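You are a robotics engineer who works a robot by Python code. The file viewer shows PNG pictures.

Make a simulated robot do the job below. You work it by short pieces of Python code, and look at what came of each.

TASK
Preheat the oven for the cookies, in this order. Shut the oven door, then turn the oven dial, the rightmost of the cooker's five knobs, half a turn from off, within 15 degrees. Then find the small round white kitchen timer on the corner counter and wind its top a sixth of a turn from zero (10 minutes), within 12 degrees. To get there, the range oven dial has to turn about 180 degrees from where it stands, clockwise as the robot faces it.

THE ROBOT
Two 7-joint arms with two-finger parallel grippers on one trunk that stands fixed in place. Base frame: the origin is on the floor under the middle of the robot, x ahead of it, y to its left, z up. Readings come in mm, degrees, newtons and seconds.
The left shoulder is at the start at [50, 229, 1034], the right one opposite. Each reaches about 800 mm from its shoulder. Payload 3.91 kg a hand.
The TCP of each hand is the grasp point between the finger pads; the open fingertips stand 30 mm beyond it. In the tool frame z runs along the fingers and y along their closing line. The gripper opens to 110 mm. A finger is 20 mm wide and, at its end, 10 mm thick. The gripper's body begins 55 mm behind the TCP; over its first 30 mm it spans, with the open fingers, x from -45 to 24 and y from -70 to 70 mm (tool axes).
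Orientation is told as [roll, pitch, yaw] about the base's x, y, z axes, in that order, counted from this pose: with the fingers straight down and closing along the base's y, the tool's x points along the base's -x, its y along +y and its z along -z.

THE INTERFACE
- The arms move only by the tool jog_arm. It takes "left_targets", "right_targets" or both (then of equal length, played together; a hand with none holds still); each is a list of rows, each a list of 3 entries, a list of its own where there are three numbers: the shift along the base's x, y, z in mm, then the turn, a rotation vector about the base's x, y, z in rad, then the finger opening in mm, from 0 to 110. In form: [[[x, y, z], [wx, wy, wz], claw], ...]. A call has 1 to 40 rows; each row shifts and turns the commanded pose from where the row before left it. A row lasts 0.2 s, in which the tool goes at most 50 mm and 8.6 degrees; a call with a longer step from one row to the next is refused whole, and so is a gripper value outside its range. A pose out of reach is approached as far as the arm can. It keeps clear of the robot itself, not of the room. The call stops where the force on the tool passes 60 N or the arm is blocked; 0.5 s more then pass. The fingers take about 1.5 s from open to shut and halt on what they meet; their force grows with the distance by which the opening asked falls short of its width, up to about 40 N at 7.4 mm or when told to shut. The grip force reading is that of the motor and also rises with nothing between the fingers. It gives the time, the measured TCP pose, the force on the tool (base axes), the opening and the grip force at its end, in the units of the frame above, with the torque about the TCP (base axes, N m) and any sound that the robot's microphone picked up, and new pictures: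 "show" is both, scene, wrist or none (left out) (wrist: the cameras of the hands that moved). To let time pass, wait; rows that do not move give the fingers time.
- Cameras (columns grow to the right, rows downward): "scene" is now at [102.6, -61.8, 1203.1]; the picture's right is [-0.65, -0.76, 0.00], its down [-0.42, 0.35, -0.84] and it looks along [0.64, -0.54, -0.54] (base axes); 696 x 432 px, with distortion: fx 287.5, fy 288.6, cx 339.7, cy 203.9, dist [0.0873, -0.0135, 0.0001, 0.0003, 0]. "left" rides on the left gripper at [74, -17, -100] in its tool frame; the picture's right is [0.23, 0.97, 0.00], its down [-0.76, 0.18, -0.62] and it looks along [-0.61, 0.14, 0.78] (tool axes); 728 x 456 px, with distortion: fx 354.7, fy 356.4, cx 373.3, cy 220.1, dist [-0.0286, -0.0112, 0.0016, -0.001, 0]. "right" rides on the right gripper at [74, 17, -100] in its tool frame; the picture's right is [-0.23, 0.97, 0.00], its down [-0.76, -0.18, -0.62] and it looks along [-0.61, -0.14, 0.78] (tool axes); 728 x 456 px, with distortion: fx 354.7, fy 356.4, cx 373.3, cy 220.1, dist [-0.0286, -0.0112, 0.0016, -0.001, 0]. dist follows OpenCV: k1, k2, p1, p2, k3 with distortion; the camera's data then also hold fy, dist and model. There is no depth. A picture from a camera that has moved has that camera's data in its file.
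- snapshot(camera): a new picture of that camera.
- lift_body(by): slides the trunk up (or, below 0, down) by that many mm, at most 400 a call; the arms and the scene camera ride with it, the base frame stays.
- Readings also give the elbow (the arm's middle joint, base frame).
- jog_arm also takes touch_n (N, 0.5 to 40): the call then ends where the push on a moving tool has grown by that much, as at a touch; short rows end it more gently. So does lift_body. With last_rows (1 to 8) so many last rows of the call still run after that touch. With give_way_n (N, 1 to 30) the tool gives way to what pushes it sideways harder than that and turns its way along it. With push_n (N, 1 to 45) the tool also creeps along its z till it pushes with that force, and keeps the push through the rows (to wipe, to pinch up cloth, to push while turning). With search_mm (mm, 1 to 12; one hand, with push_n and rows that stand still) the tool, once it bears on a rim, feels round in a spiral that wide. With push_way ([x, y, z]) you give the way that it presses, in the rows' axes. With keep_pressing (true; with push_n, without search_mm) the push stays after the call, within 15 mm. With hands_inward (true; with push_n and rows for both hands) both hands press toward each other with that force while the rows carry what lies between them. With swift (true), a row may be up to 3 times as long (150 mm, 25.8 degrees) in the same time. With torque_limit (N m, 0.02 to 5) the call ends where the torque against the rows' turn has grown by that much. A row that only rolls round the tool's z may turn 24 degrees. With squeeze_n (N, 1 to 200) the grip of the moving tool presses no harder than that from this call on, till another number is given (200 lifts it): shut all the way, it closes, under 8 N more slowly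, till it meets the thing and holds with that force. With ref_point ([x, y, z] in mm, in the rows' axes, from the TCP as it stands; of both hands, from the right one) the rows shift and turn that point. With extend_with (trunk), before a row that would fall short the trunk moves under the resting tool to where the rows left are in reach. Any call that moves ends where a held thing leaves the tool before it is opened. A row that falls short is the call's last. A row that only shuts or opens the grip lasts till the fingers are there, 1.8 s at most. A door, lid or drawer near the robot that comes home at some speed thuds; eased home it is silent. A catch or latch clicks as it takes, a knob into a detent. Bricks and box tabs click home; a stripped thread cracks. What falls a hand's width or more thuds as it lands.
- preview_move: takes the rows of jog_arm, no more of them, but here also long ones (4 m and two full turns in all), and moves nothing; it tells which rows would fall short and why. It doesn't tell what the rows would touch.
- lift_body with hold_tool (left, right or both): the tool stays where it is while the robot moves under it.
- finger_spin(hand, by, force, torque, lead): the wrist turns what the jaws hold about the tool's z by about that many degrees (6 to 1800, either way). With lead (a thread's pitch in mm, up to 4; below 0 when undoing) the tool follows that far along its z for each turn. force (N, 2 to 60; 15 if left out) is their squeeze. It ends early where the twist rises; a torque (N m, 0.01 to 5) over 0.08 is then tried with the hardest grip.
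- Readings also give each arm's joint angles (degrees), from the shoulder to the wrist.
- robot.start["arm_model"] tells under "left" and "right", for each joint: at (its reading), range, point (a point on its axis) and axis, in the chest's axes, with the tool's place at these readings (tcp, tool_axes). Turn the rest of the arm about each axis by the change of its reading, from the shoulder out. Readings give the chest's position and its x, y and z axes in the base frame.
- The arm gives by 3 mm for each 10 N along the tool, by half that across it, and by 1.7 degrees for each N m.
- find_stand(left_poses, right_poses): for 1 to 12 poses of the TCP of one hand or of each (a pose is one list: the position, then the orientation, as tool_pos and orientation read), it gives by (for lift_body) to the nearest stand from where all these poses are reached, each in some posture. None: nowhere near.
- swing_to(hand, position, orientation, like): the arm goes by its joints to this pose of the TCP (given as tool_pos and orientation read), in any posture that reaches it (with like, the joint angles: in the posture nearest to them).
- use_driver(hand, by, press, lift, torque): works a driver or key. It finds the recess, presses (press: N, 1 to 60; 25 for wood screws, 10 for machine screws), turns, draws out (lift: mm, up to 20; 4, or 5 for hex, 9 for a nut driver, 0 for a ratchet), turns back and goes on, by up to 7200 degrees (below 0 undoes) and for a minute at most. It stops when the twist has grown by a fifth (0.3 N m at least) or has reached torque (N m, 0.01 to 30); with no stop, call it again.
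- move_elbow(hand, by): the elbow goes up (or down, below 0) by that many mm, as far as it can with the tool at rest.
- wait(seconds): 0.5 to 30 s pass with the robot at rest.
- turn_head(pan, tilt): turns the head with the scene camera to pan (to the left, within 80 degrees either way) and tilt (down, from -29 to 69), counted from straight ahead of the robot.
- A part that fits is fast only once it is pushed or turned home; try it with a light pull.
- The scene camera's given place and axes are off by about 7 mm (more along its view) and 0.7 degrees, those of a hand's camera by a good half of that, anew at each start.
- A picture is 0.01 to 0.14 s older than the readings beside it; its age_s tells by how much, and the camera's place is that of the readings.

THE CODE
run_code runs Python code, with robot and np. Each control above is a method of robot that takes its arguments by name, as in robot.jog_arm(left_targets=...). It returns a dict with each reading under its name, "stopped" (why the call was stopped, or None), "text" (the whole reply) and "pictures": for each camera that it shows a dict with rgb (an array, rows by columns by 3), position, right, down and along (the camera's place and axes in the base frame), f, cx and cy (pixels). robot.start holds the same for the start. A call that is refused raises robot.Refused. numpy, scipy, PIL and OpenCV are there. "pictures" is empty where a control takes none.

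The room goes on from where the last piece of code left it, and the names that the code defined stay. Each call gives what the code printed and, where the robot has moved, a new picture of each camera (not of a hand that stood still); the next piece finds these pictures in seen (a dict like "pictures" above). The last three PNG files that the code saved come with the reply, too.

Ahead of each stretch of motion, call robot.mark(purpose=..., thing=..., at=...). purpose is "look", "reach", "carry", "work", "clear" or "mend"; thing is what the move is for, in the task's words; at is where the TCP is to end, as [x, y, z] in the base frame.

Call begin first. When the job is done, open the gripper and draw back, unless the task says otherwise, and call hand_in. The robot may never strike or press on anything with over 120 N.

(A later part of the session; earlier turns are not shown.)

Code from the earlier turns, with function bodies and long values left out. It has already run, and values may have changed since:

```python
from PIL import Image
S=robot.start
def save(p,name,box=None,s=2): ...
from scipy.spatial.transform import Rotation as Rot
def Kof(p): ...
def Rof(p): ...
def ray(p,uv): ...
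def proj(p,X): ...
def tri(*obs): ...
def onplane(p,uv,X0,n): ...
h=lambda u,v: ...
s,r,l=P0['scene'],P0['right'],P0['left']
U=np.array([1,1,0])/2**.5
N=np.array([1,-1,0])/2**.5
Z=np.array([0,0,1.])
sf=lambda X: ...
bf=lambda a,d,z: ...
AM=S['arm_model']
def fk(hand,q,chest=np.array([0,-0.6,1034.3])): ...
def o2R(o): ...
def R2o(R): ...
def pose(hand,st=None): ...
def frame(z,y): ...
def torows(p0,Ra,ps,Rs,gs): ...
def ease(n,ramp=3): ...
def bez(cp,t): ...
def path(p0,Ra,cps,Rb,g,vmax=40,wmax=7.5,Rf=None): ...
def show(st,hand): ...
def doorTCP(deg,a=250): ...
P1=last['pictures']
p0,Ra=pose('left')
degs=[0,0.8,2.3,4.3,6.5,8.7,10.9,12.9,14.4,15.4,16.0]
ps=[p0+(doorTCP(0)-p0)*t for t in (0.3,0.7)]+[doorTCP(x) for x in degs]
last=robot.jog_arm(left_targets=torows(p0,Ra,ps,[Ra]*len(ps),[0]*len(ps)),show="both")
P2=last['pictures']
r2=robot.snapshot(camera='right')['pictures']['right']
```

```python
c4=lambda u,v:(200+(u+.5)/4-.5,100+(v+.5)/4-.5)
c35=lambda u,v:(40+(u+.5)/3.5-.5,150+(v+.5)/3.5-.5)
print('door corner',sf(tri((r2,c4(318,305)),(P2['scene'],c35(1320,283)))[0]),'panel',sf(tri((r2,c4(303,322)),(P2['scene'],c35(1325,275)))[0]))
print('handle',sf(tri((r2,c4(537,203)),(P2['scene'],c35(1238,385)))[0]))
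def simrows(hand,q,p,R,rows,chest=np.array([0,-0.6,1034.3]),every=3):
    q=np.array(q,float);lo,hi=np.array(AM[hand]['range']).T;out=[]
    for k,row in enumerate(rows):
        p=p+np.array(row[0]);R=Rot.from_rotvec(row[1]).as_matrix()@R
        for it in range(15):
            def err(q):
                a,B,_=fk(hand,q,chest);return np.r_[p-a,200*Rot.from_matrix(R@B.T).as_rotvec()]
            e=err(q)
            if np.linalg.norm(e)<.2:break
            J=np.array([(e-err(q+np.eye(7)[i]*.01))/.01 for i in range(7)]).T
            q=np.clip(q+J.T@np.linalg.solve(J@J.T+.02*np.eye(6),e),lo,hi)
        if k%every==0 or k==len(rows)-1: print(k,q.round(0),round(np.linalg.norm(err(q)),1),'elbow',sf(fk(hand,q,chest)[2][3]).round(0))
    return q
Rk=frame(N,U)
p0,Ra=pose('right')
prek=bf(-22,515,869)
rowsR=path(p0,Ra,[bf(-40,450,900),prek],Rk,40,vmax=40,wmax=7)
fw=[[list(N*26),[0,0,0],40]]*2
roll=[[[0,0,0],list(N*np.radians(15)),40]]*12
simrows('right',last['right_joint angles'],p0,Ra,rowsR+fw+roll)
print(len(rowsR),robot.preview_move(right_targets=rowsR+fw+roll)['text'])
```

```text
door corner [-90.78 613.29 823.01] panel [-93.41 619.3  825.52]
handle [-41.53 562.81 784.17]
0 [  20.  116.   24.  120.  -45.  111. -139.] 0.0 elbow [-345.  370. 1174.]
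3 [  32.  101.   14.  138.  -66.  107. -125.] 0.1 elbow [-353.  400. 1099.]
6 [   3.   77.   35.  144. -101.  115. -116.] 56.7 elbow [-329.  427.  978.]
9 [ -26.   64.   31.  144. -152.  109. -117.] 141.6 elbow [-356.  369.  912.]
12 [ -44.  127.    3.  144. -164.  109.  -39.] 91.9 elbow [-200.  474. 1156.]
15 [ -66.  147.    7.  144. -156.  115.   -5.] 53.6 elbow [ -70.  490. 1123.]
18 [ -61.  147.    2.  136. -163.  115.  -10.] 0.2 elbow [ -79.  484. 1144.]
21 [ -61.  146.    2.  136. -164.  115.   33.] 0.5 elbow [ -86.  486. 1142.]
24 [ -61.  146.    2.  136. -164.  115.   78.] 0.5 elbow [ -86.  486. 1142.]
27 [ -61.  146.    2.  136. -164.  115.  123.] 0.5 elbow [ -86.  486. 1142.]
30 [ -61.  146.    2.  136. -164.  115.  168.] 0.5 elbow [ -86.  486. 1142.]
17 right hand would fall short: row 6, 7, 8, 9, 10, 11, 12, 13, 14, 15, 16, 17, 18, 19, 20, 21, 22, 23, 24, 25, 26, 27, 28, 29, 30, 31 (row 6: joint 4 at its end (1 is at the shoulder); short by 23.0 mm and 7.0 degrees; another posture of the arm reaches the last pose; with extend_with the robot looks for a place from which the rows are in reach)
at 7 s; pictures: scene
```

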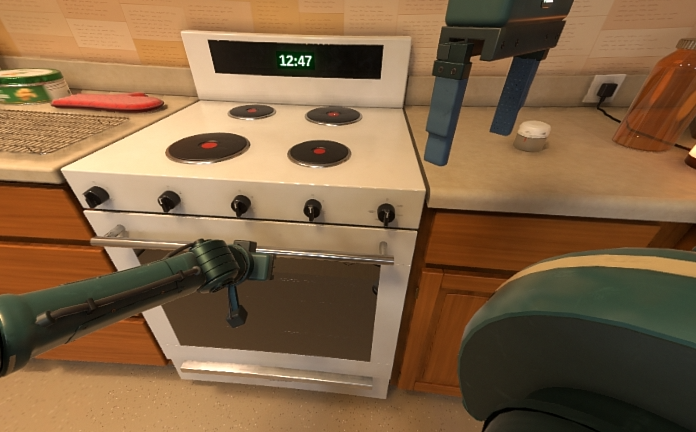

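```python
from scipy.optimize import least_squares
def ik(hand,p,R,q0,dz=0,w=0.002):
    lo,hi=np.array(AM[hand]['range']).T;ch=np.array([0,-0.6,1034.3+dz])
    q0=np.clip(q0,lo+.1,hi-.1)
    def f(q):
        a,B,_=fk(hand,q,ch);return np.r_[p-a,200*Rot.from_matrix(R@B.T).as_rotvec(),w*(q-q0)]
    o=least_squares(f,q0,bounds=(lo,hi),max_nfev=40);return o.x,np.linalg.norm(o.fun[:6]),fk(hand,o.x,ch)[2]
rng=np.random.default_rng(0);lo,hi=np.array(AM['right']['range']).T
for dz in (0,80):
  for d in (530,570):
    sol=[]
    for i in range(22):
        q,e,pp=ik('right',bf(-22,d,870),Rk,rng.uniform(lo,hi),dz)
        if e<1: sol.append((q,pp))
    print('dz',dz,'d',d)
    for q,pp in sorted(sol,key=lambda x:x[0][1]): print(q.round(0),sf(pp[3]).round(0))
```

```text
dz 0 d 530
[-16. -23.  17. 141. -45. -29.  24.] [-90.  71. 753.]
[ -16.  -23.   17.  141.  135.   29. -156.] [-90.  72. 753.]
[ -18.   46.  -14.  141.  127.   88. -102.] [-318.  319.  821.]
[  27.   74.  -69.  141.  -37. -113.  103.] [-295.  443.  944.]
[ 38.  74. -81. 141. 146. 115. -74.] [-288.  452.  956.]
[  38.   74.  -81.  141.  -34. -115.  106.] [-288.  452.  956.]
[  38.   74.  -81.  141.  -34. -115.  106.] [-288.  452.  956.]
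dz 0 d 570
[ -9. -17.  22. 136. -39. -33.  21.] [-87. 119. 736.]
[-10. -16.  21. 136. -40. -34.  24.] [-95. 122. 735.]
[ -17.   13.    7.  136.  129.   55. -127.] [-224.  200.  739.]
[ -17.   18.    5.  136.  129.   60. -123.] [-244.  218.  747.]
[-17.  18.   5. 136. -51. -60.  58.] [-245.  219.  748.]
[  21.   76.  -57.  136.  -32. -104.  104.] [-306.  438.  951.]
[  31.   77.  -68.  136.  -31. -106.  106.] [-301.  445.  962.]
[  70.   77. -110.  136.  155.  110.  -66.] [-281.  465.  997.]
[  62.   77. -102.  136.  -26. -109.  113.] [-285.  461.  990.]
[  44.   78.  -82.  136.  -29. -107.  109.] [-295.  452.  974.]
dz 80 d 530
[-22. -23.  19. 128. -73. -18.  59.] [-108.   54.  840.]
[ -22.  -23.   19.  128.  107.   18. -121.] [-108.   54.  840.]
[-22. -23.  19. 128. -73. -18.  59.] [-108.   54.  840.]
[-22. -23.  19. 128. -73. -18.  59.] [-108.   54.  840.]
[-22. -23.  19. 128. -73. -18.  59.] [-108.   54.  840.]
[-23. -19.  17. 128. -74. -22.  62.] [-128.   61.  835.]
[-24. -14.  13. 128. -75. -28.  65.] [-152.   72.  831.]
[ -25.  -12.   12.  128.  105.   29. -114.] [-160.   76.  830.]
[-27.  23.  -6. 128. -69. -64.  82.] [-289.  203.  849.]
[-18.  48. -25. 128. 120.  88. -87.] [-320.  320.  904.]
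[-10.  56. -37. 128. 125.  97. -81.] [-315.  363.  931.]
[  10.   65.  -61.  128.  -47. -107.  107.] [-295.  416.  971.]
[  14.   66.  -66.  128.  -46. -109.  109.] [-291.  422.  976.]
[ 18.  66. -70. 128. 135. 110. -70.] [-287.  429.  982.]
[  28.   67.  -82.  128.  -42. -113.  113.] [-276.  443.  994.]
[ 33.  67. -87. 128. 140. 114. -65.] [-270.  448. 1000.]
[  37.   68.  -91.  128.  -39. -115.  116.] [-266.  453. 1004.]
[  37.   68.  -91.  128.  -39. -115.  116.] [-266.  453. 1004.]
[  37.   68.  -91.  128.  -39. -115.  116.] [-266.  453. 1004.]
[167. 126. 147. 128. 124.  94. -83.] [-318.  352.  923.]
dz 80 d 570
[-12. -23.  27. 124. -55. -15.  39.] [-78.  88. 828.]
[-12. -23.  27. 124. -55. -15.  39.] [-78.  88. 828.]
[-12. -23.  27. 124. -55. -15.  39.] [-78.  88. 828.]
[ -14.  -20.   24.  124.  120.   19. -133.] [-97.  92. 824.]
[-20.  -0.  11. 124. -67. -38.  67.] [-192.  138.  816.]
[ -21.    8.    7.  124.  113.   46. -108.] [-227.  165.  822.]
[-22.  17.   1. 124. -65. -54.  77.] [-259.  198.  833.]
[-21.  33.  -8. 124. -61. -68.  85.] [-298.  260.  862.]
[-19.  43. -15. 124. -58. -78.  90.] [-312.  305.  889.]
[ -8.  58. -33. 124. 130.  91. -80.] [-314.  373.  940.]
[  61.   68. -115.  124.  152.  112.  -54.] [-248.  475. 1044.]
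[  19.   69.  -66.  124.  -40. -103.  112.] [-291.  432.  993.]
[  59.   69. -112.  124.  -29. -111.  125.] [-251.  473. 1041.]
[  34.   70.  -84.  124.  -36. -107.  117.] [-277.  450. 1013.]
[  42.   70.  -93.  124.  -34. -108.  119.] [-270.  458. 1022.]
at 7 s; pictures: none, as the robot has not moved
```

```python
Rk=frame(N,-U)
qs=np.array(last['right_joint angles'])
for dz in (0,70):
    qe,e,pp=ik('right',bf(-22,520,870),Rk,np.array([-20,20,0,136,-55,-60,-115.]),dz)
    print(dz,qe,e)
    for t in np.linspace(0,1,11):
        a,B,pp=fk('right',qs+(qe-qs)*t,np.array([0,-.6,1034.3+dz]))
        print(round(t,1),'tcp',sf(a).round(0),'z',sf(B[:,2]),'x',sf(B[:,0]),'wrist',sf(pp[5]).round(0),'elb',sf(pp[3]).round(0))
```

```text
0 [ -23.63   17.71   -1.81  142.19  -59.52  -64.82 -118.99] 1.4965796972195962e-05
0.0 tcp [ -73.  410. 1118.] z [ 0. -0. -1.] x [-0.71 -0.71 -0.  ] wrist [ -73.  411. 1308.] elb [-342.  368. 1181.]
0.1 tcp [ -11.  423. 1076.] z [ 0.3  -0.14 -0.94] x [-0.68 -0.72 -0.11] wrist [ -69.  450. 1255.] elb [-340.  400. 1134.]
0.2 tcp [  46.  426. 1050.] z [ 0.58 -0.27 -0.77] x [-0.59 -0.79 -0.17] wrist [ -64.  477. 1197.] elb [-337.  422. 1083.]
0.3 tcp [  93.  428. 1039.] z [ 0.79 -0.33 -0.51] x [-0.46 -0.87 -0.16] wrist [ -58.  491. 1136.] elb [-332.  431. 1028.]
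0.4 tcp [ 126.  437. 1038.] z [ 0.93 -0.29 -0.2 ] x [-0.31 -0.95 -0.06] wrist [ -52.  492. 1077.] elb [-326.  428.  972.]
0.5 tcp [ 141.  454. 1039.] z [ 0.99 -0.14  0.09] x [-0.15 -0.98  0.12] wrist [ -46.  481. 1022.] elb [-320.  412.  918.]
0.6 tcp [ 138.  481. 1034.] z [0.94 0.11 0.32] x [-0.02 -0.94  0.35] wrist [-41. 461. 973.] elb [-312.  384.  869.]
0.7 tcp [ 117.  510. 1016.] z [0.8  0.41 0.44] x [ 0.08 -0.8   0.6 ] wrist [-36. 432. 933.] elb [-303.  347.  826.]
0.8 tcp [ 80. 532. 981.] z [0.58 0.7  0.42] x [ 0.12 -0.58  0.81] wrist [-31. 400. 902.] elb [-293.  301.  793.]
0.9 tcp [ 31. 539. 930.] z [0.3  0.92 0.26] x [ 0.09 -0.3   0.95] wrist [-26. 364. 881.] elb [-280.  249.  769.]
1.0 tcp [-22. 520. 870.] z [ 0.  1. -0.] x [-0. -0.  1.] wrist [-22. 330. 870.] elb [-264.  193.  756.]
70 [ -28.11   17.04   -4.2   131.14  -70.58  -60.06 -102.44] 6.310205583409275e-05
0.0 tcp [ -73.  410. 1188.] z [ 0. -0. -1.] x [-0.71 -0.71 -0.  ] wrist [ -73.  411. 1378.] elb [-342.  368. 1251.]
0.1 tcp [ -13.  431. 1146.] z [ 0.3  -0.13 -0.94] x [-0.65 -0.76 -0.1 ] wrist [ -70.  457. 1325.] elb [-340.  401. 1204.]
0.2 tcp [  43.  445. 1115.] z [ 0.57 -0.24 -0.78] x [-0.53 -0.84 -0.13] wrist [ -66.  490. 1264.] elb [-336.  423. 1152.]
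0.3 tcp [  89.  457. 1095.] z [ 0.79 -0.28 -0.55] x [-0.38 -0.92 -0.07] wrist [ -61.  510. 1199.] elb [-332.  431. 1096.]
0.4 tcp [ 122.  474. 1080.] z [ 0.94 -0.22 -0.27] x [-0.21 -0.98  0.06] wrist [ -56.  515. 1132.] elb [-327.  426. 1040.]
0.5 tcp [ 139.  495. 1066.] z [ 1.   -0.06 -0.01] x [-0.06 -0.96  0.26] wrist [ -51.  507. 1068.] elb [-323.  408.  986.]
0.6 tcp [ 137.  520. 1045.] z [0.96 0.18 0.19] x [ 0.06 -0.87  0.49] wrist [ -46.  486. 1009.] elb [-317.  378.  937.]
0.7 tcp [ 118.  543. 1015.] z [0.84 0.46 0.3 ] x [ 0.14 -0.7   0.7 ] wrist [-41. 455. 958.] elb [-310.  337.  896.]
0.8 tcp [ 82. 555. 973.] z [0.62 0.73 0.29] x [ 0.15 -0.47  0.87] wrist [-36. 416. 918.] elb [-302.  288.  864.]
0.9 tcp [ 33. 550. 923.] z [0.33 0.93 0.18] x [ 0.1  -0.23  0.97] wrist [-29. 374. 888.] elb [-291.  233.  843.]
1.0 tcp [-22. 520. 870.] z [ 0.  1. -0.] x [0. 0. 1.] wrist [-22. 330. 870.] elb [-277.  175.  833.]
at 7 s; pictures: none, as the robot has not moved
```

```python
p0,Ra=pose('left')
back=bf(340,330,780)
robot.mark(purpose="clear",thing="oven door",at=back.tolist())
rows=path(p0,Ra,[bf(255,420,750),back],Ra,110,vmax=40)
rows[0][2]=0;rows[1][2]=0
last=robot.jog_arm(left_targets=rows)
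show(last,'left')
prek=bf(-22,522,870)
qe,e,pp=ik('right',prek,Rk,np.array([-20,20,0,136,-55,-60,-115.]))
if last['stopped'] is None:
    robot.mark(purpose="reach",thing="oven dial",at=prek.tolist())
    last=robot.swing_to(hand='right',position=prek.tolist(),orientation=R2o(Rk).tolist(),like=qe.tolist())
    show(last,'right')
    print(o2R(R2o(Rk))-Rk)
```

```text
stopped None t 9.3
sf [340.33 330.57 780.1 ]
clock: 9.3
left_tool_pos: [474.4, 6.9, 780.1]
left_orientation: [0.1, -44.9, -45.0]
left_contact_force: [0.5, -0.2, 0.4]
left_ft_torque: [0.0, -0.01, 0.02]
left_gripper_width: 109.8
left_grip_force: 0.1
left_joint angles: [95.8, 29.0, -120.0, 112.4, 35.2, -35.5, 72.4]
left_elbow: [328.3, 366.1, 1050.5]
left joints allow a turn about the tool's z of: [300.0, -190.0]
trunk travel left (down, up): [-254.0, 249.0]
chest position: [-0.1, -0.7, 1033.9]
chest axes: [[1.0, 0.0, 0.0001], [0.0, 1.0, 0.0001], [-0.0001, -0.0001, 1.0]]
head pan, tilt: [-40.2, 33.0]
solution.py:74: UserWarning: Gimbal lock detected. Setting third angle to zero since it is not possible to uniquely determine all angles.
stopped None t 14.8
sf [-22.84 521.49 870.  ]
clock: 14.8
right_tool_pos: [352.6, -384.9, 870.0]
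right_orientation: [124.4, 90.0, -100.6]
right_contact_force: [-0.2, 0.4, -0.5]
right_ft_torque: [-0.02, 0.01, -0.01]
right_gripper_width: 110.1
right_grip_force: 0.0
right_joint angles: [22.0, 72.3, -64.6, 142.0, -39.0, -113.7, -79.4]
right_elbow: [102.2, -521.4, 932.9]
trunk travel left (down, up): [-254.0, 249.0]
chest position: [0.0, -0.6, 1034.3]
chest axes: [[1.0, 0.0, 0.0], [0.0, 1.0, 0.0], [0.0, 0.0, 1.0]]
head pan, tilt: [-40.2, 33.0]
[[-0.  0. -0.]
 [ 0.  0.  0.]
 [-0. -0.  0.]]
at 15 s; pictures: scene, right, left
```

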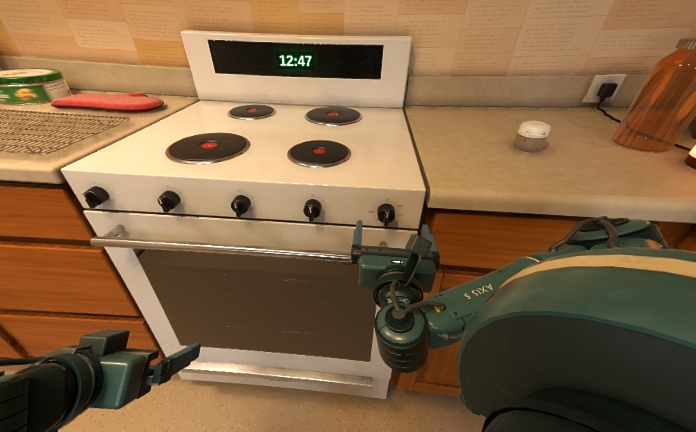

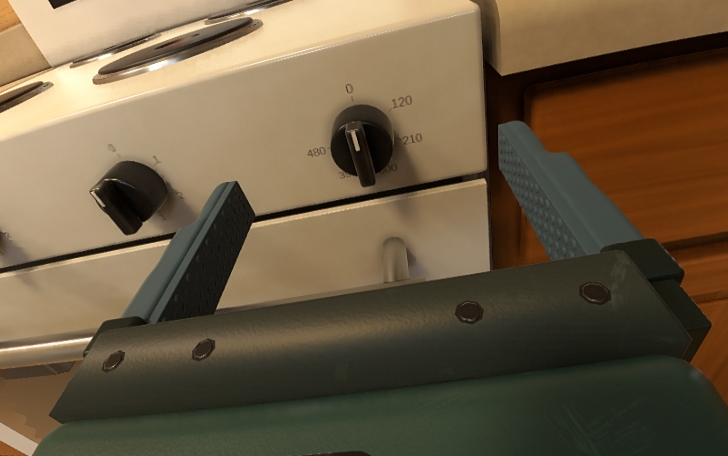

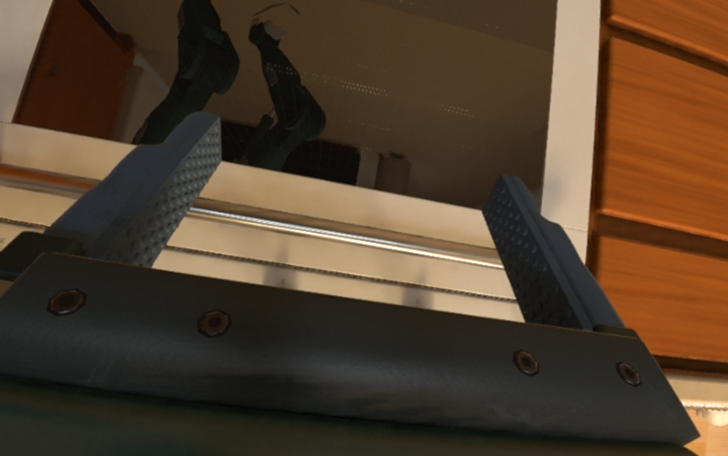

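```python
P3=dict(seen);r3=P3['right']
print({a:b for a,b in r3.items() if a!='rgb'})
p0,Ra=pose('right');print(Ra.T@np.array([U,N,Z]).T)
print(proj(r3,[p0+Ra@np.array([x,y,30]) for y in (55,-55) for x in (10,-10)]))
save(r3,'a.png',(295,70,435,200),8)
im=Image.new('RGB',(1400,700))
im.paste(Image.fromarray(r3['rgb']).crop((200,165,270,235)).resize((700,700),Image.LANCZOS),(0,0))
im.paste(Image.fromarray(r3['rgb']).crop((475,110,545,180)).resize((700,700),Image.LANCZOS),(700,0));im.save('b.png')
```

```text
{'position': array([ 269.8, -325.6,  945.2]), 'right': array([-0.69, -0.69, -0.23]), 'down': array([-0.31,  0.57, -0.76]), 'along': array([ 0.65, -0.45, -0.61]), 'f': 354.7, 'cx': 373.3, 'cy': 220.1, 'fy': 356.4, 'dist': array([-0.03, -0.01,  0.  , -0.  ,  0.  ]), 'model': 'radial', 'age_s': 0.025}
[[ 0. -0.  1.]
 [-1.  0.  0.]
 [ 0.  1. -0.]]
[[507.57 120.93]
 [507.66 165.2 ]
 [245.01 176.31]
 [264.09 212.55]]
at 15 s; pictures: a.png, b.png
```

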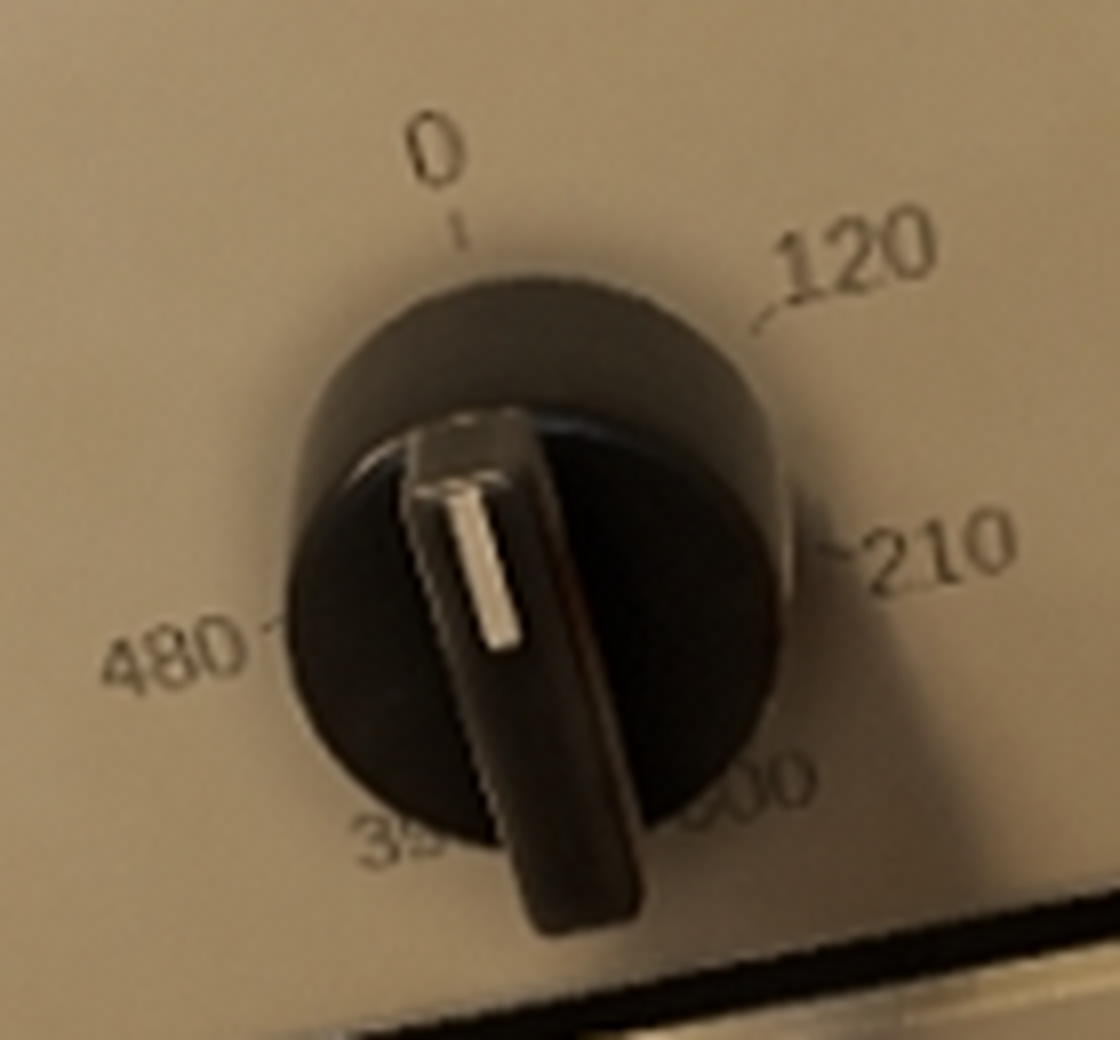

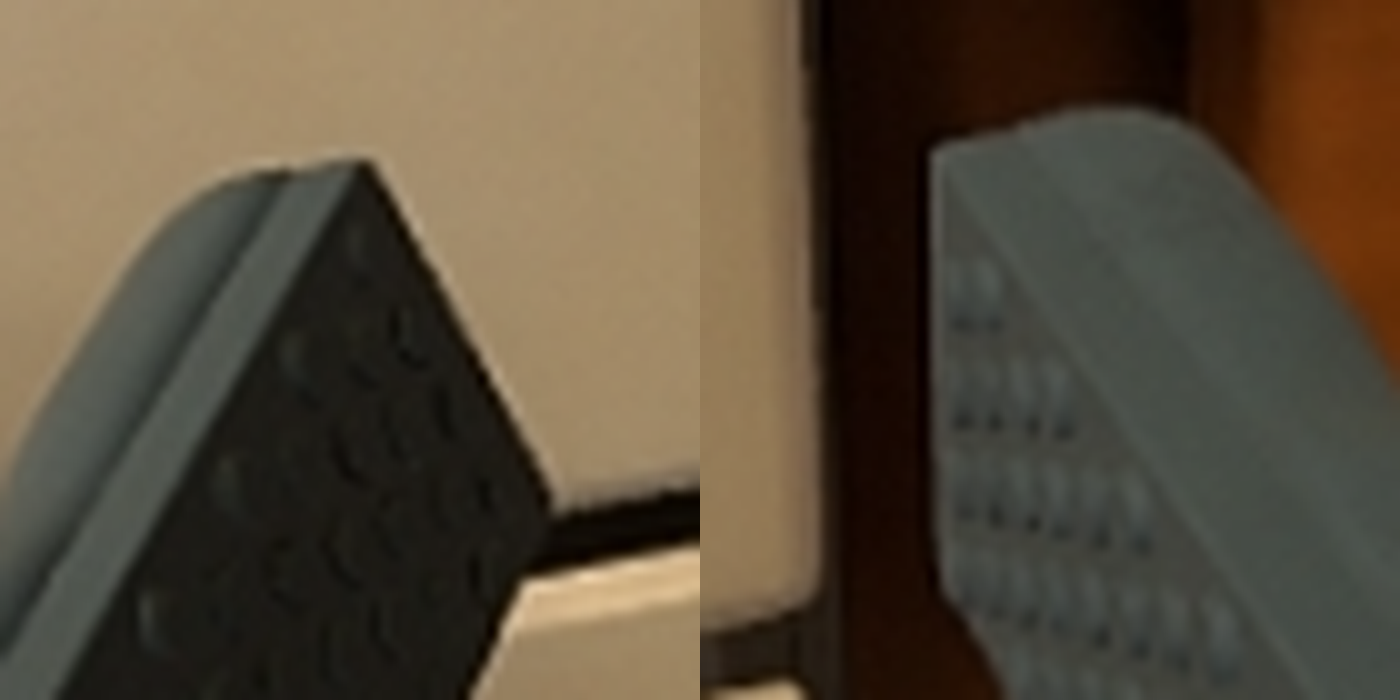

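```python
from PIL import ImageDraw
def tiles(items,name,half=15,sc=12,cols=4):
    w=2*half*sc;rows=(len(items)+cols-1)//cols
    im=Image.new('RGB',(w*cols,w*rows))
    for i,(p,(u,v)) in enumerate(items):
        u0,v0=int(round(u))-half,int(round(v))-half
        t=Image.fromarray(p['rgb']).crop((u0,v0,u0+2*half,v0+2*half)).resize((w,w),Image.BICUBIC)
        d=ImageDraw.Draw(t);x,y=(u-u0+.5)*sc,(v-v0+.5)*sc
        d.ellipse((x-3,y-3,x+3,y+3),outline=(0,255,0));d.text((3,3),f'{i}: {u:.1f},{v:.1f}',fill=(0,255,0))
        im.paste(t,((i%cols)*w,(i//cols)*w))
    im.save(name)
s3=P3['scene']
pr0,Rr0=pose('right',S);pl0,Rl0=pose('left',S)
ft=proj(s,[pr0+Rr0@np.array([10,-55,30]),pr0+Rr0@np.array([-10,-55,30]),pr0+Rr0@np.array([10,55,30])])
tiles([(s3,(425.2,190.4)),(r2,c4(232,503)),(r3,(479,10)),(s,ft[0]),
(s3,(417.9,228.3)),(r2,c4(303,322)),(r3,(486,172)),(s,ft[1]),
(s3,c35(949,225)),(r2,c4(930,618)),(r3,(103,205)),(s,ft[2])],'a.png')
```

```text
at 15 s; pictures: a.png
```

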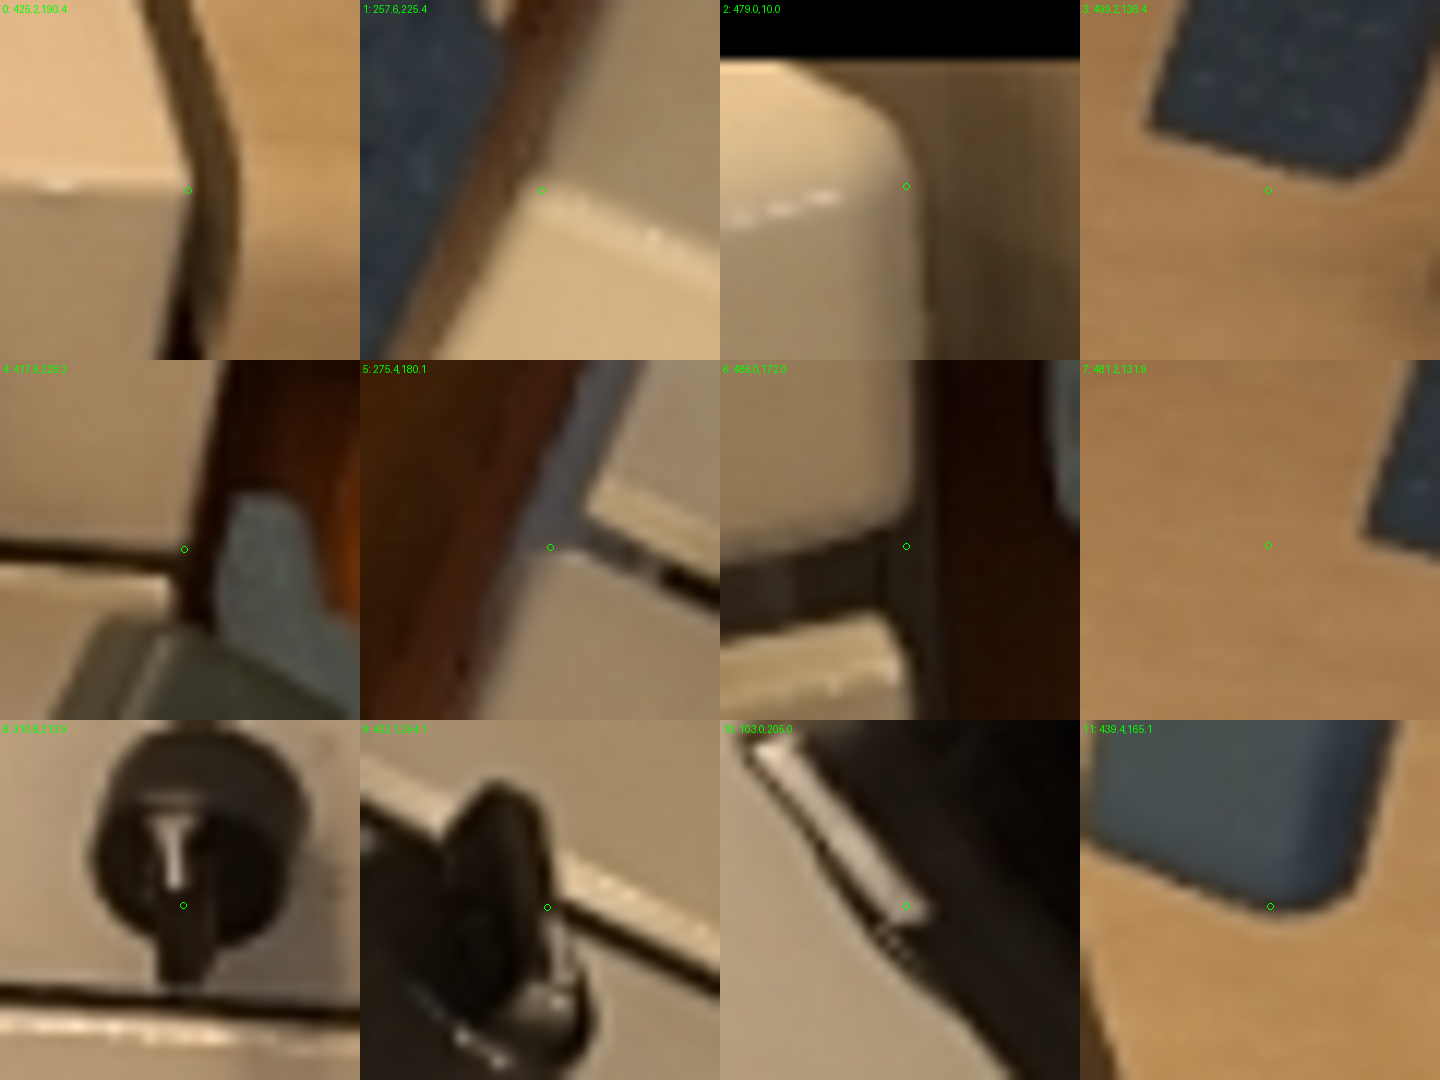

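```python
def cr(x0,y0,k): return lambda u,v:(x0+(u+.5)/k-.5,y0+(v+.5)/k-.5)
cs=cr(350,180,12);cb=cr(280,180,12);c8=cr(295,70,8)
def corr(p,x):
    q=dict(p);R=Rof(p);uu,_,vv=np.linalg.svd(R);R=uu@vv
    q['position']=np.array(p['position'])+R@x[:3];R2=R@Rot.from_rotvec(np.radians(x[3:6])).as_matrix()
    q['right'],q['down'],q['along']=R2.T;return q
OBS={
'topR':[('s',s,(425.2,190.0)),('r',r,(257.0,226.0)),('r',r3,(478.5,8))],
'panR':[('s',s,(417.7,228.0)),('r',r,(275.4,180.1)),('r',r3,(485.5,169.7))],
'zero':[('s',s,cs(445,232)),('r',r,cb(474,676)),('r',r3,c8(436,148))],
'ptr':[('s',s,cs(447,455)),('r',r,cb(638,320)),('r',r3,c8(506,648))],
'120':[('s',s,cs(598,312)),('r',r,cb(248,478)),('r',r3,c8(857,257))],
'480':[('s',s,cs(252,380)),('r',r,cb(768,598)),('r',r3,c8(173,657))],
'ptr4':[('s',s,(310.2,212.5)),('r',r,(432.5,254.3)),('r',r3,(103.7,206))],
}
FIX=[('r',r3,p0+Ra@np.array([10,55,30]),(498.0,124.5)),('r',r3,p0+Ra@np.array([-10,55,30]),(498.5,168.3)),
('r',r3,p0+Ra@np.array([10,-55,30]),(236.5,180.3)),('r',r3,p0+Ra@np.array([-10,-55,30]),(255.2,215.5)),
('s',s,pr0+Rr0@np.array([-10,-55,30]),(489.0,131.2)),('s',s,pr0+Rr0@np.array([10,-55,30]),(507,136))]
keys=list(OBS)
def res(x):
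    C={'s':x[:6],'r':x[6:12]};o=[x[:3]/5,x[3:6]/.45,x[6:9]/2.5,x[9:12]/.25]
    for i,k in enumerate(keys):
        for c,p,uv in OBS[k]: o.append((proj(corr(p,C[c]),x[12+3*i:15+3*i])[0]-uv)/.5)
    for c,p,X,uv in FIX: o.append((proj(corr(p,C[c]),X)[0]-uv)/.8)
    return np.concatenate(o)
x0=np.r_[np.zeros(12),np.concatenate([tri(*[(p,uv) for c,p,uv in OBS[k]])[0] for k in keys])]
o=least_squares(res,x0);CS,CR=o.x[:6],o.x[6:12]
print(CS,CR,np.sqrt((o.fun**2).mean()))
X={k:o.x[12+3*i:15+3*i] for i,k in enumerate(keys)}
for k in X: print(k,sf(X[k]))
r3c=corr(r3,CR)
print('ridge face',[sf(onplane(r3c,c8(*uv),X['ptr'],N)) for uv in [(462,488),(408,495),(515,478),(532,935),(640,915)]])
for d in (595,598,601):
    print(d,[sf(onplane(r3c,c8(*uv),bf(0,d,0),N)) for uv in [(288,620),(780,620),(480,412),(560,848),(330,500),(735,500),(340,760),(730,765)]])
print('ticks',[sf(onplane(r3c,c8(*uv),X['zero'],N)) for uv in [(458,232),(765,320),(835,551),(272,626)]])
```

```text
[-4.73 -1.29 -1.63 -0.57 -0.48 -0.44] [ 4.18 -0.67  0.19  0.33 -0.15  0.04] 0.6051302788926903
topR [-89.37 625.99 908.56]
panR [-88.76 626.02 812.63]
zero [-15.6  622.28 885.42]
ptr [-16.22 588.4  863.46]
120 [-42.99 622.66 870.93]
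480 [ 15.41 622.71 852.05]
ptr4 [138.2  587.56 864.41]
ridge face [array([-16.25, 588.4 , 874.77]), array([-12.83, 588.4 , 875.1 ]), array([-19.65, 588.4 , 874.66]), array([-12.28, 588.4 , 841.8 ]), array([-19.97, 588.4 , 841.68])]
595 [array([ -1.33, 595.  , 865.61]), array([-33.45, 595.  , 858.08]), array([-17.65, 595.  , 876.73]), array([-14.78, 595.  , 844.31]), array([ -6.56, 595.  , 873.18]), array([-32.28, 595.  , 867.15]), array([ -1.65, 595.  , 854.63]), array([-27.89, 595.  , 848.08])]
598 [array([ -0.6 , 598.  , 864.25]), array([-33.27, 598.  , 856.58]), array([-17.2 , 598.  , 875.55]), array([-14.29, 598.  , 842.58]), array([ -5.92, 598.  , 871.94]), array([-32.09, 598.  , 865.81]), array([ -0.93, 598.  , 853.07]), array([-27.62, 598.  , 846.41])]
601 [array([  0.14, 601.  , 862.88]), array([-33.09, 601.  , 855.09]), array([-16.75, 601.  , 874.38]), array([-13.79, 601.  , 840.84]), array([ -5.28, 601.  , 870.71]), array([-31.89, 601.  , 864.47]), array([ -0.2 , 601.  , 851.52]), array([-27.35, 601.  , 844.74])]
ticks [array([-15.52, 622.28, 879.35]), array([-35.51, 622.28, 868.08]), array([-37.08, 622.28, 849.17]), array([  6.69, 622.28, 852.98])]
at 15 s; pictures: none, as the robot has not moved
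```

```python
gk=bf(-16.2,586,858.2)
p0,Ra=pose('right')
rows=path(p0,Ra,[bf(-16.2,545,858.2),gk],Rk,48,vmax=16)
print(robot.preview_move(right_targets=rows+roll)['text'])
robot.mark(purpose="reach",thing="oven dial",at=gk.tolist())
last=robot.jog_arm(right_targets=rows,show='both')
show(last,'right');r4=last['pictures']['right']
save(r4,'a.png',(270,110,490,310),5)
```

```text
every row is in reach
stopped None t 16.6
sf [-15.2  586.83 858.  ]
clock: 16.6
right_tool_pos: [404.2, -425.7, 858.0]
right_orientation: [111.1, 89.9, -113.9]
right_contact_force: [0.2, 0.3, -0.5]
right_ft_torque: [0.04, 0.01, 0.02]
right_gripper_width: 48.1
right_grip_force: 0.1
right_joint angles: [24.5, 74.5, -60.6, 131.1, -31.7, -101.6, -74.5]
right_elbow: [100.2, -523.9, 947.3]
right joints allow a turn about the tool's z of: [310.0, -100.0]
trunk travel left (down, up): [-254.0, 249.0]
chest position: [0.0, -0.6, 1034.3]
chest axes: [[1.0, 0.0, 0.0], [0.0, 1.0, 0.0], [0.0, 0.0, 1.0]]
head pan, tilt: [-40.2, 33.0]
at 17 s; pictures: scene, right, a.png
```

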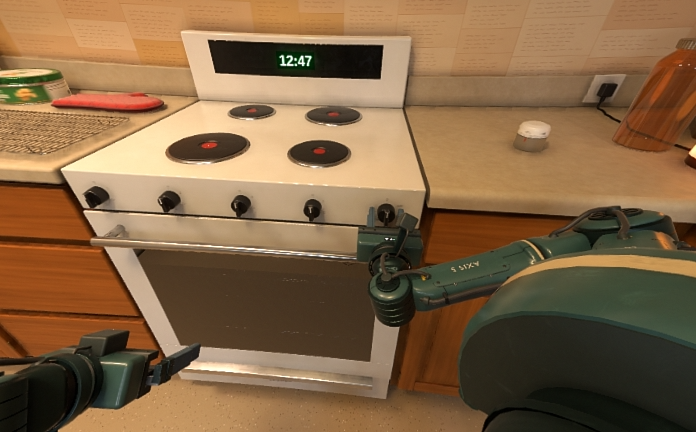

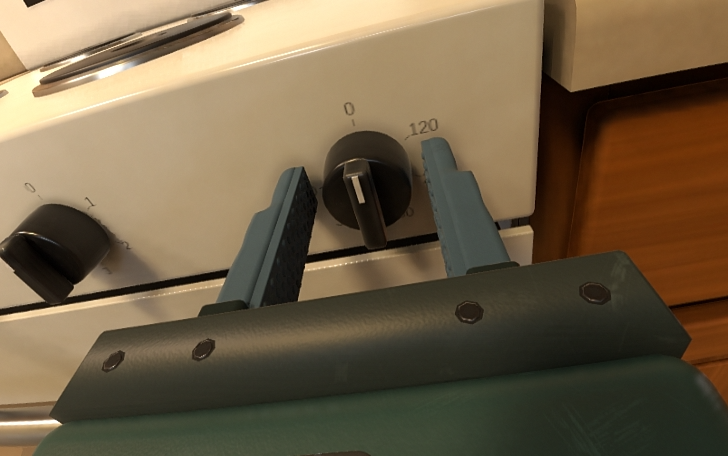

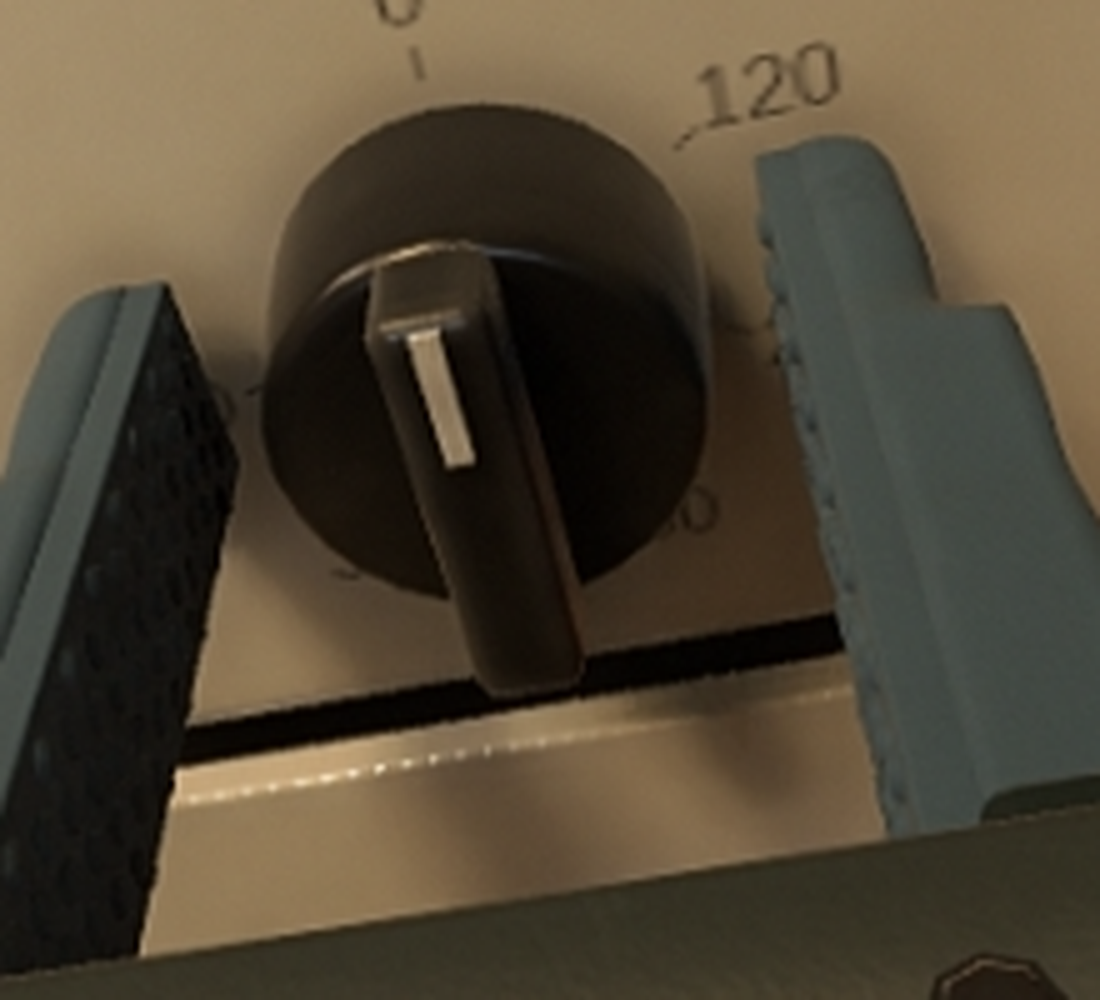

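```python
c5=cr(270,110,5)
OBS['ptr'].append(('r',r4,c5(461,465)));OBS['120'].append(('r',r4,c5(768,86)));OBS['zero'].append(('r',r4,(349,108.5)))
OBS['tick0']=[('r',r3,c8(458,232)),('r',r4,c5(417,63))]
OBS['ptrtop']=[('r',r3,c8(462,488)),('r',r4,c5(423,333))]
keys=list(OBS)
x0=np.r_[np.zeros(12),np.concatenate([tri(*[(p,uv) for c,p,uv in OBS[k]])[0] for k in keys])]
o=least_squares(res,x0);CS,CR=o.x[:6],o.x[6:12]
print(CS,CR,np.sqrt((o.fun**2).mean()))
X={k:o.x[12+3*i:15+3*i] for i,k in enumerate(keys)}
for k in X: print(k,sf(X[k]))
r4c=corr(r4,CR)
print([sf(onplane(r4c,c5(*uv),X['ptr'],N)) for uv in [(421,325),(532,694)]])
```

```text
[-4.79 -0.67 -2.55 -0.49 -0.55 -0.46] [ 4.7  -1.54  0.73  0.11 -0.28 -0.06] 0.8129883361283284
topR [-89.3  627.53 908.08]
panR [-88.86 628.35 811.23]
zero [-14.95 624.3  884.07]
ptr [-15.81 589.34 862.75]
120 [-42.43 624.99 869.51]
480 [ 16.09 625.02 850.8 ]
ptr4 [139.31 588.74 863.63]
tick0 [-16.37 615.   881.6 ]
ptrtop [-17.01 583.77 876.74]
[array([-15.86, 589.34, 874.16]), array([-15.62, 589.34, 840.17])]
at 17 s; pictures: none, as the robot has not moved
```

```python
robot.mark(purpose="work",thing="oven dial",at=gk.tolist())
last=robot.jog_arm(right_targets=[[(-0.5*U).tolist(),[0,0,0],0]],squeeze_n=25,show='wrist')
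show(last,'right');r5=last['pictures']['right'];pg,Rg=pose('right')
if last['stopped'] is None and 28<last['right_gripper_width']<38 and np.linalg.norm(last['right_contact_force'])<12:
    ts=np.diff(np.r_[0,ease(16)])
    last=robot.jog_arm(right_targets=[[[0,0,0],(N*np.pi*t).tolist(),0] for t in ts],torque_limit=0.8,show='both')
    show(last,'right');r6=last['pictures']['right']
    print(np.degrees(Rot.from_matrix(pose('right')[1]@Rg.T).as_rotvec())@N)
    im=Image.new('RGB',(1400,700))
    for i,p in enumerate((r5,r6)): im.paste(Image.fromarray(p['rgb']).crop((295,120,435,260)).resize((700,700),Image.LANCZOS),(700*i,0))
    im.save('a.png')
```

```text
stopped None t 17.3
sf [-15.27 586.76 857.9 ]
clock: 17.3
right_tool_pos: [404.1, -425.7, 857.9]
right_orientation: [114.5, 89.9, -110.6]
right_contact_force: [0.0, 0.2, 0.4]
right_ft_torque: [0.02, -0.02, 0.03]
right_gripper_width: 37.4
right_grip_force: 23.9
right_joint angles: [24.4, 74.6, -60.6, 131.1, -31.7, -101.6, -74.5]
right_elbow: [100.2, -523.9, 947.3]
right joints allow a turn about the tool's z of: [310.0, -100.0]
trunk travel left (down, up): [-254.0, 249.0]
chest position: [0.0, -0.6, 1034.3]
chest axes: [[1.0, 0.0, 0.0], [0.0, 1.0, -0.0001], [0.0, 0.0001, 1.0]]
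head pan, tilt: [-40.2, 33.0]
stopped None t 20.8
sf [-15.7  587.75 856.6 ]
clock: 20.8
right_tool_pos: [404.5, -426.7, 856.6]
right_orientation: [18.1, -89.5, -63.1]
right_contact_force: [1.3, -0.6, -0.2]
right_ft_torque: [0.08, 0.09, 0.1]
right_gripper_width: 37.3
right_grip_force: 23.9
right_joint angles: [0.8, 67.4, -33.3, 131.1, -37.2, -95.4, 97.1]
right_elbow: [67.4, -510.0, 904.0]
right joints allow a turn about the tool's z of: [130.0, -280.0]
trunk travel left (down, up): [-254.0, 249.0]
chest position: [-0.3, -0.9, 1034.9]
chest axes: [[1.0, 0.0, -0.0004], [0.0, 1.0, 0.0006], [0.0004, -0.0006, 1.0]]
head pan, tilt: [-40.2, 33.0]
-179.75268727354342
at 21 s; pictures: scene, right, a.png
```

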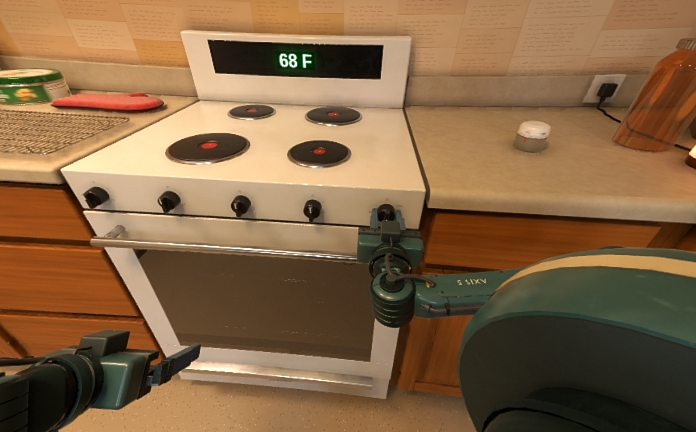

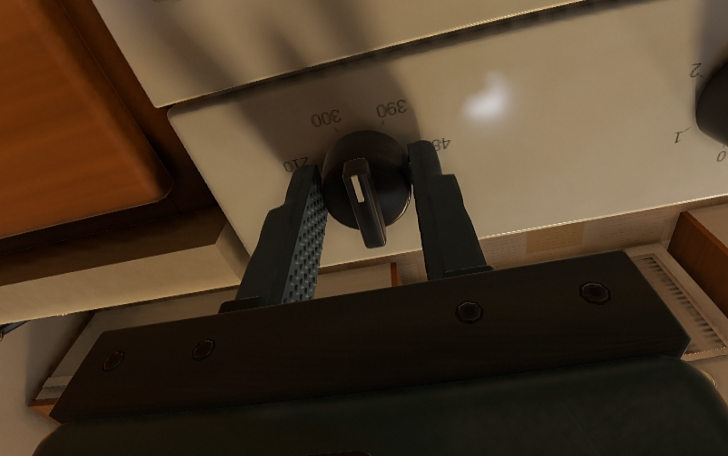

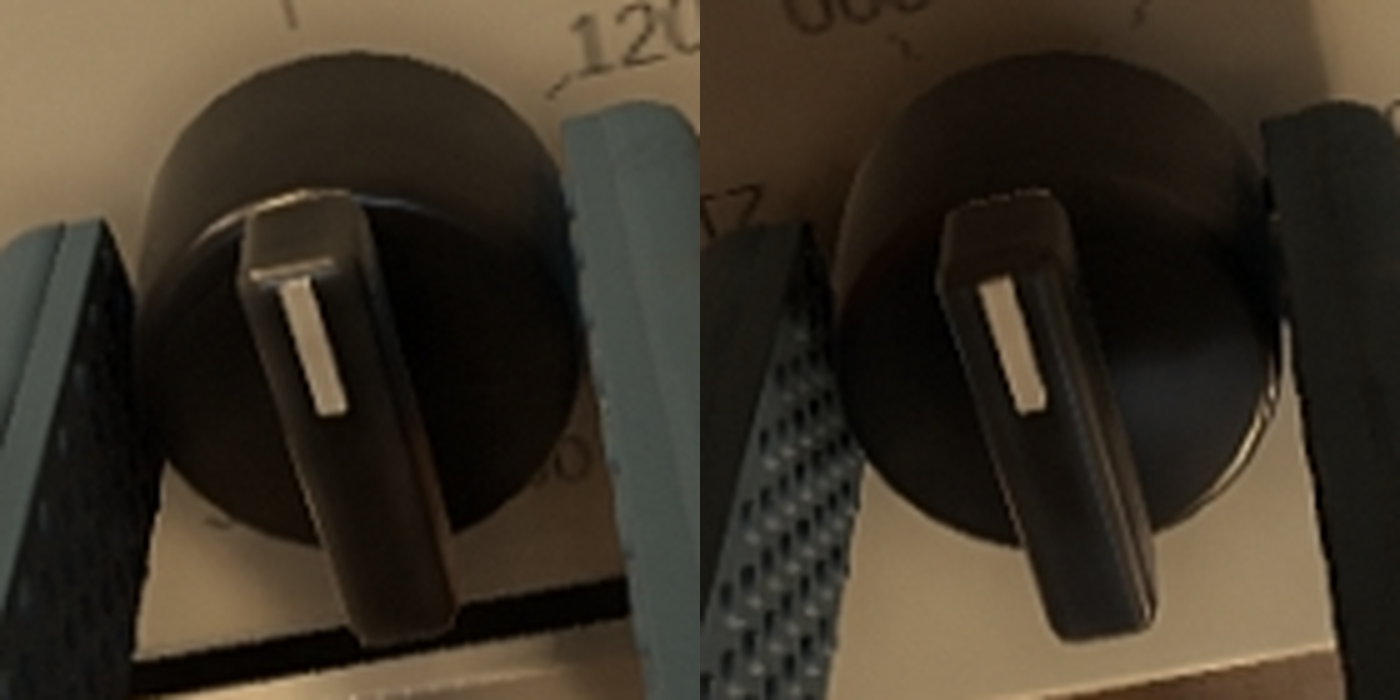

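```python
sc=corr(s3,CS)
print('counter corner',sf(tri((corr(r3,CR),(502,76)),(corr(r4,CR),(571,92)),(sc,(427.7,206.7)),(corr(r2,CR),c4(240,397)))[0]))
save(s3,'a.png',(495,105,575,165),12)
save(last['pictures']['scene'],'b.png',(400,20,696,260),4.5)
ct=cr(495,105,12)
for z in (900,905,910,915):
    A=onplane(sc,ct(218,478),[0,0,z],Z);B=onplane(sc,ct(580,505),[0,0,z],Z);F=onplane(sc,ct(430,562),[0,0,z],Z)
    c=(A+B)/2;v=c-sc['position'];v[2]=0;v/=np.linalg.norm(v)
    print(z,c,sf(c),np.linalg.norm(A-B),F,'top',onplane(sc,ct(485,228),c,v),'seam',onplane(sc,ct(470,400),F,v),'bottle',onplane(sc,h(1283,283),[0,0,z],Z),'wall',sf(onplane(sc,h(1100,214),[0,0,z],Z)))
print(sf(onplane(sc,h(806,216),[0,0,910],Z)))
```

```text
counter corner [-97.93 618.65 874.09]
900 [ 360.47 -910.62  900.  ] [-389.01  898.8   900.  ] 68.21006382656135 [ 339.27 -876.07  900.  ] top [ 363.41 -909.74  957.27] seam [ 343.5  -874.81  934.3 ] bottle [  191.45 -1139.44   900.  ] wall [-610.57 1272.46  900.  ]
905 [ 356.28 -896.63  905.  ] [-382.09  885.94  905.  ] 67.09205050780622 [ 335.42 -862.65  905.  ] top [ 359.17 -895.76  961.33] seam [ 339.58 -861.4   938.74] bottle [  190.02 -1121.7    905.  ] wall [-600.02 1253.48  905.  ]
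910 [ 352.08 -882.63  910.  ] [-375.16  873.07  910.  ] 65.97403718905116 [ 331.57 -849.22  910.  ] top [ 354.92 -881.78  965.4 ] seam [ 335.66 -848.    943.18] bottle [  188.59 -1103.95   910.  ] wall [-589.46 1234.49  910.  ]
915 [ 347.88 -868.64  915.  ] [-368.24  860.21  915.  ] 64.85602387029611 [ 327.72 -835.8   915.  ] top [ 350.67 -867.8   969.46] seam [ 331.74 -834.59  947.61] bottle [  187.17 -1086.21   915.  ] wall [-578.9 1215.5  915. ]
[ -91.82 1211.1   910.  ]
at 21 s; pictures: a.png, b.png
```

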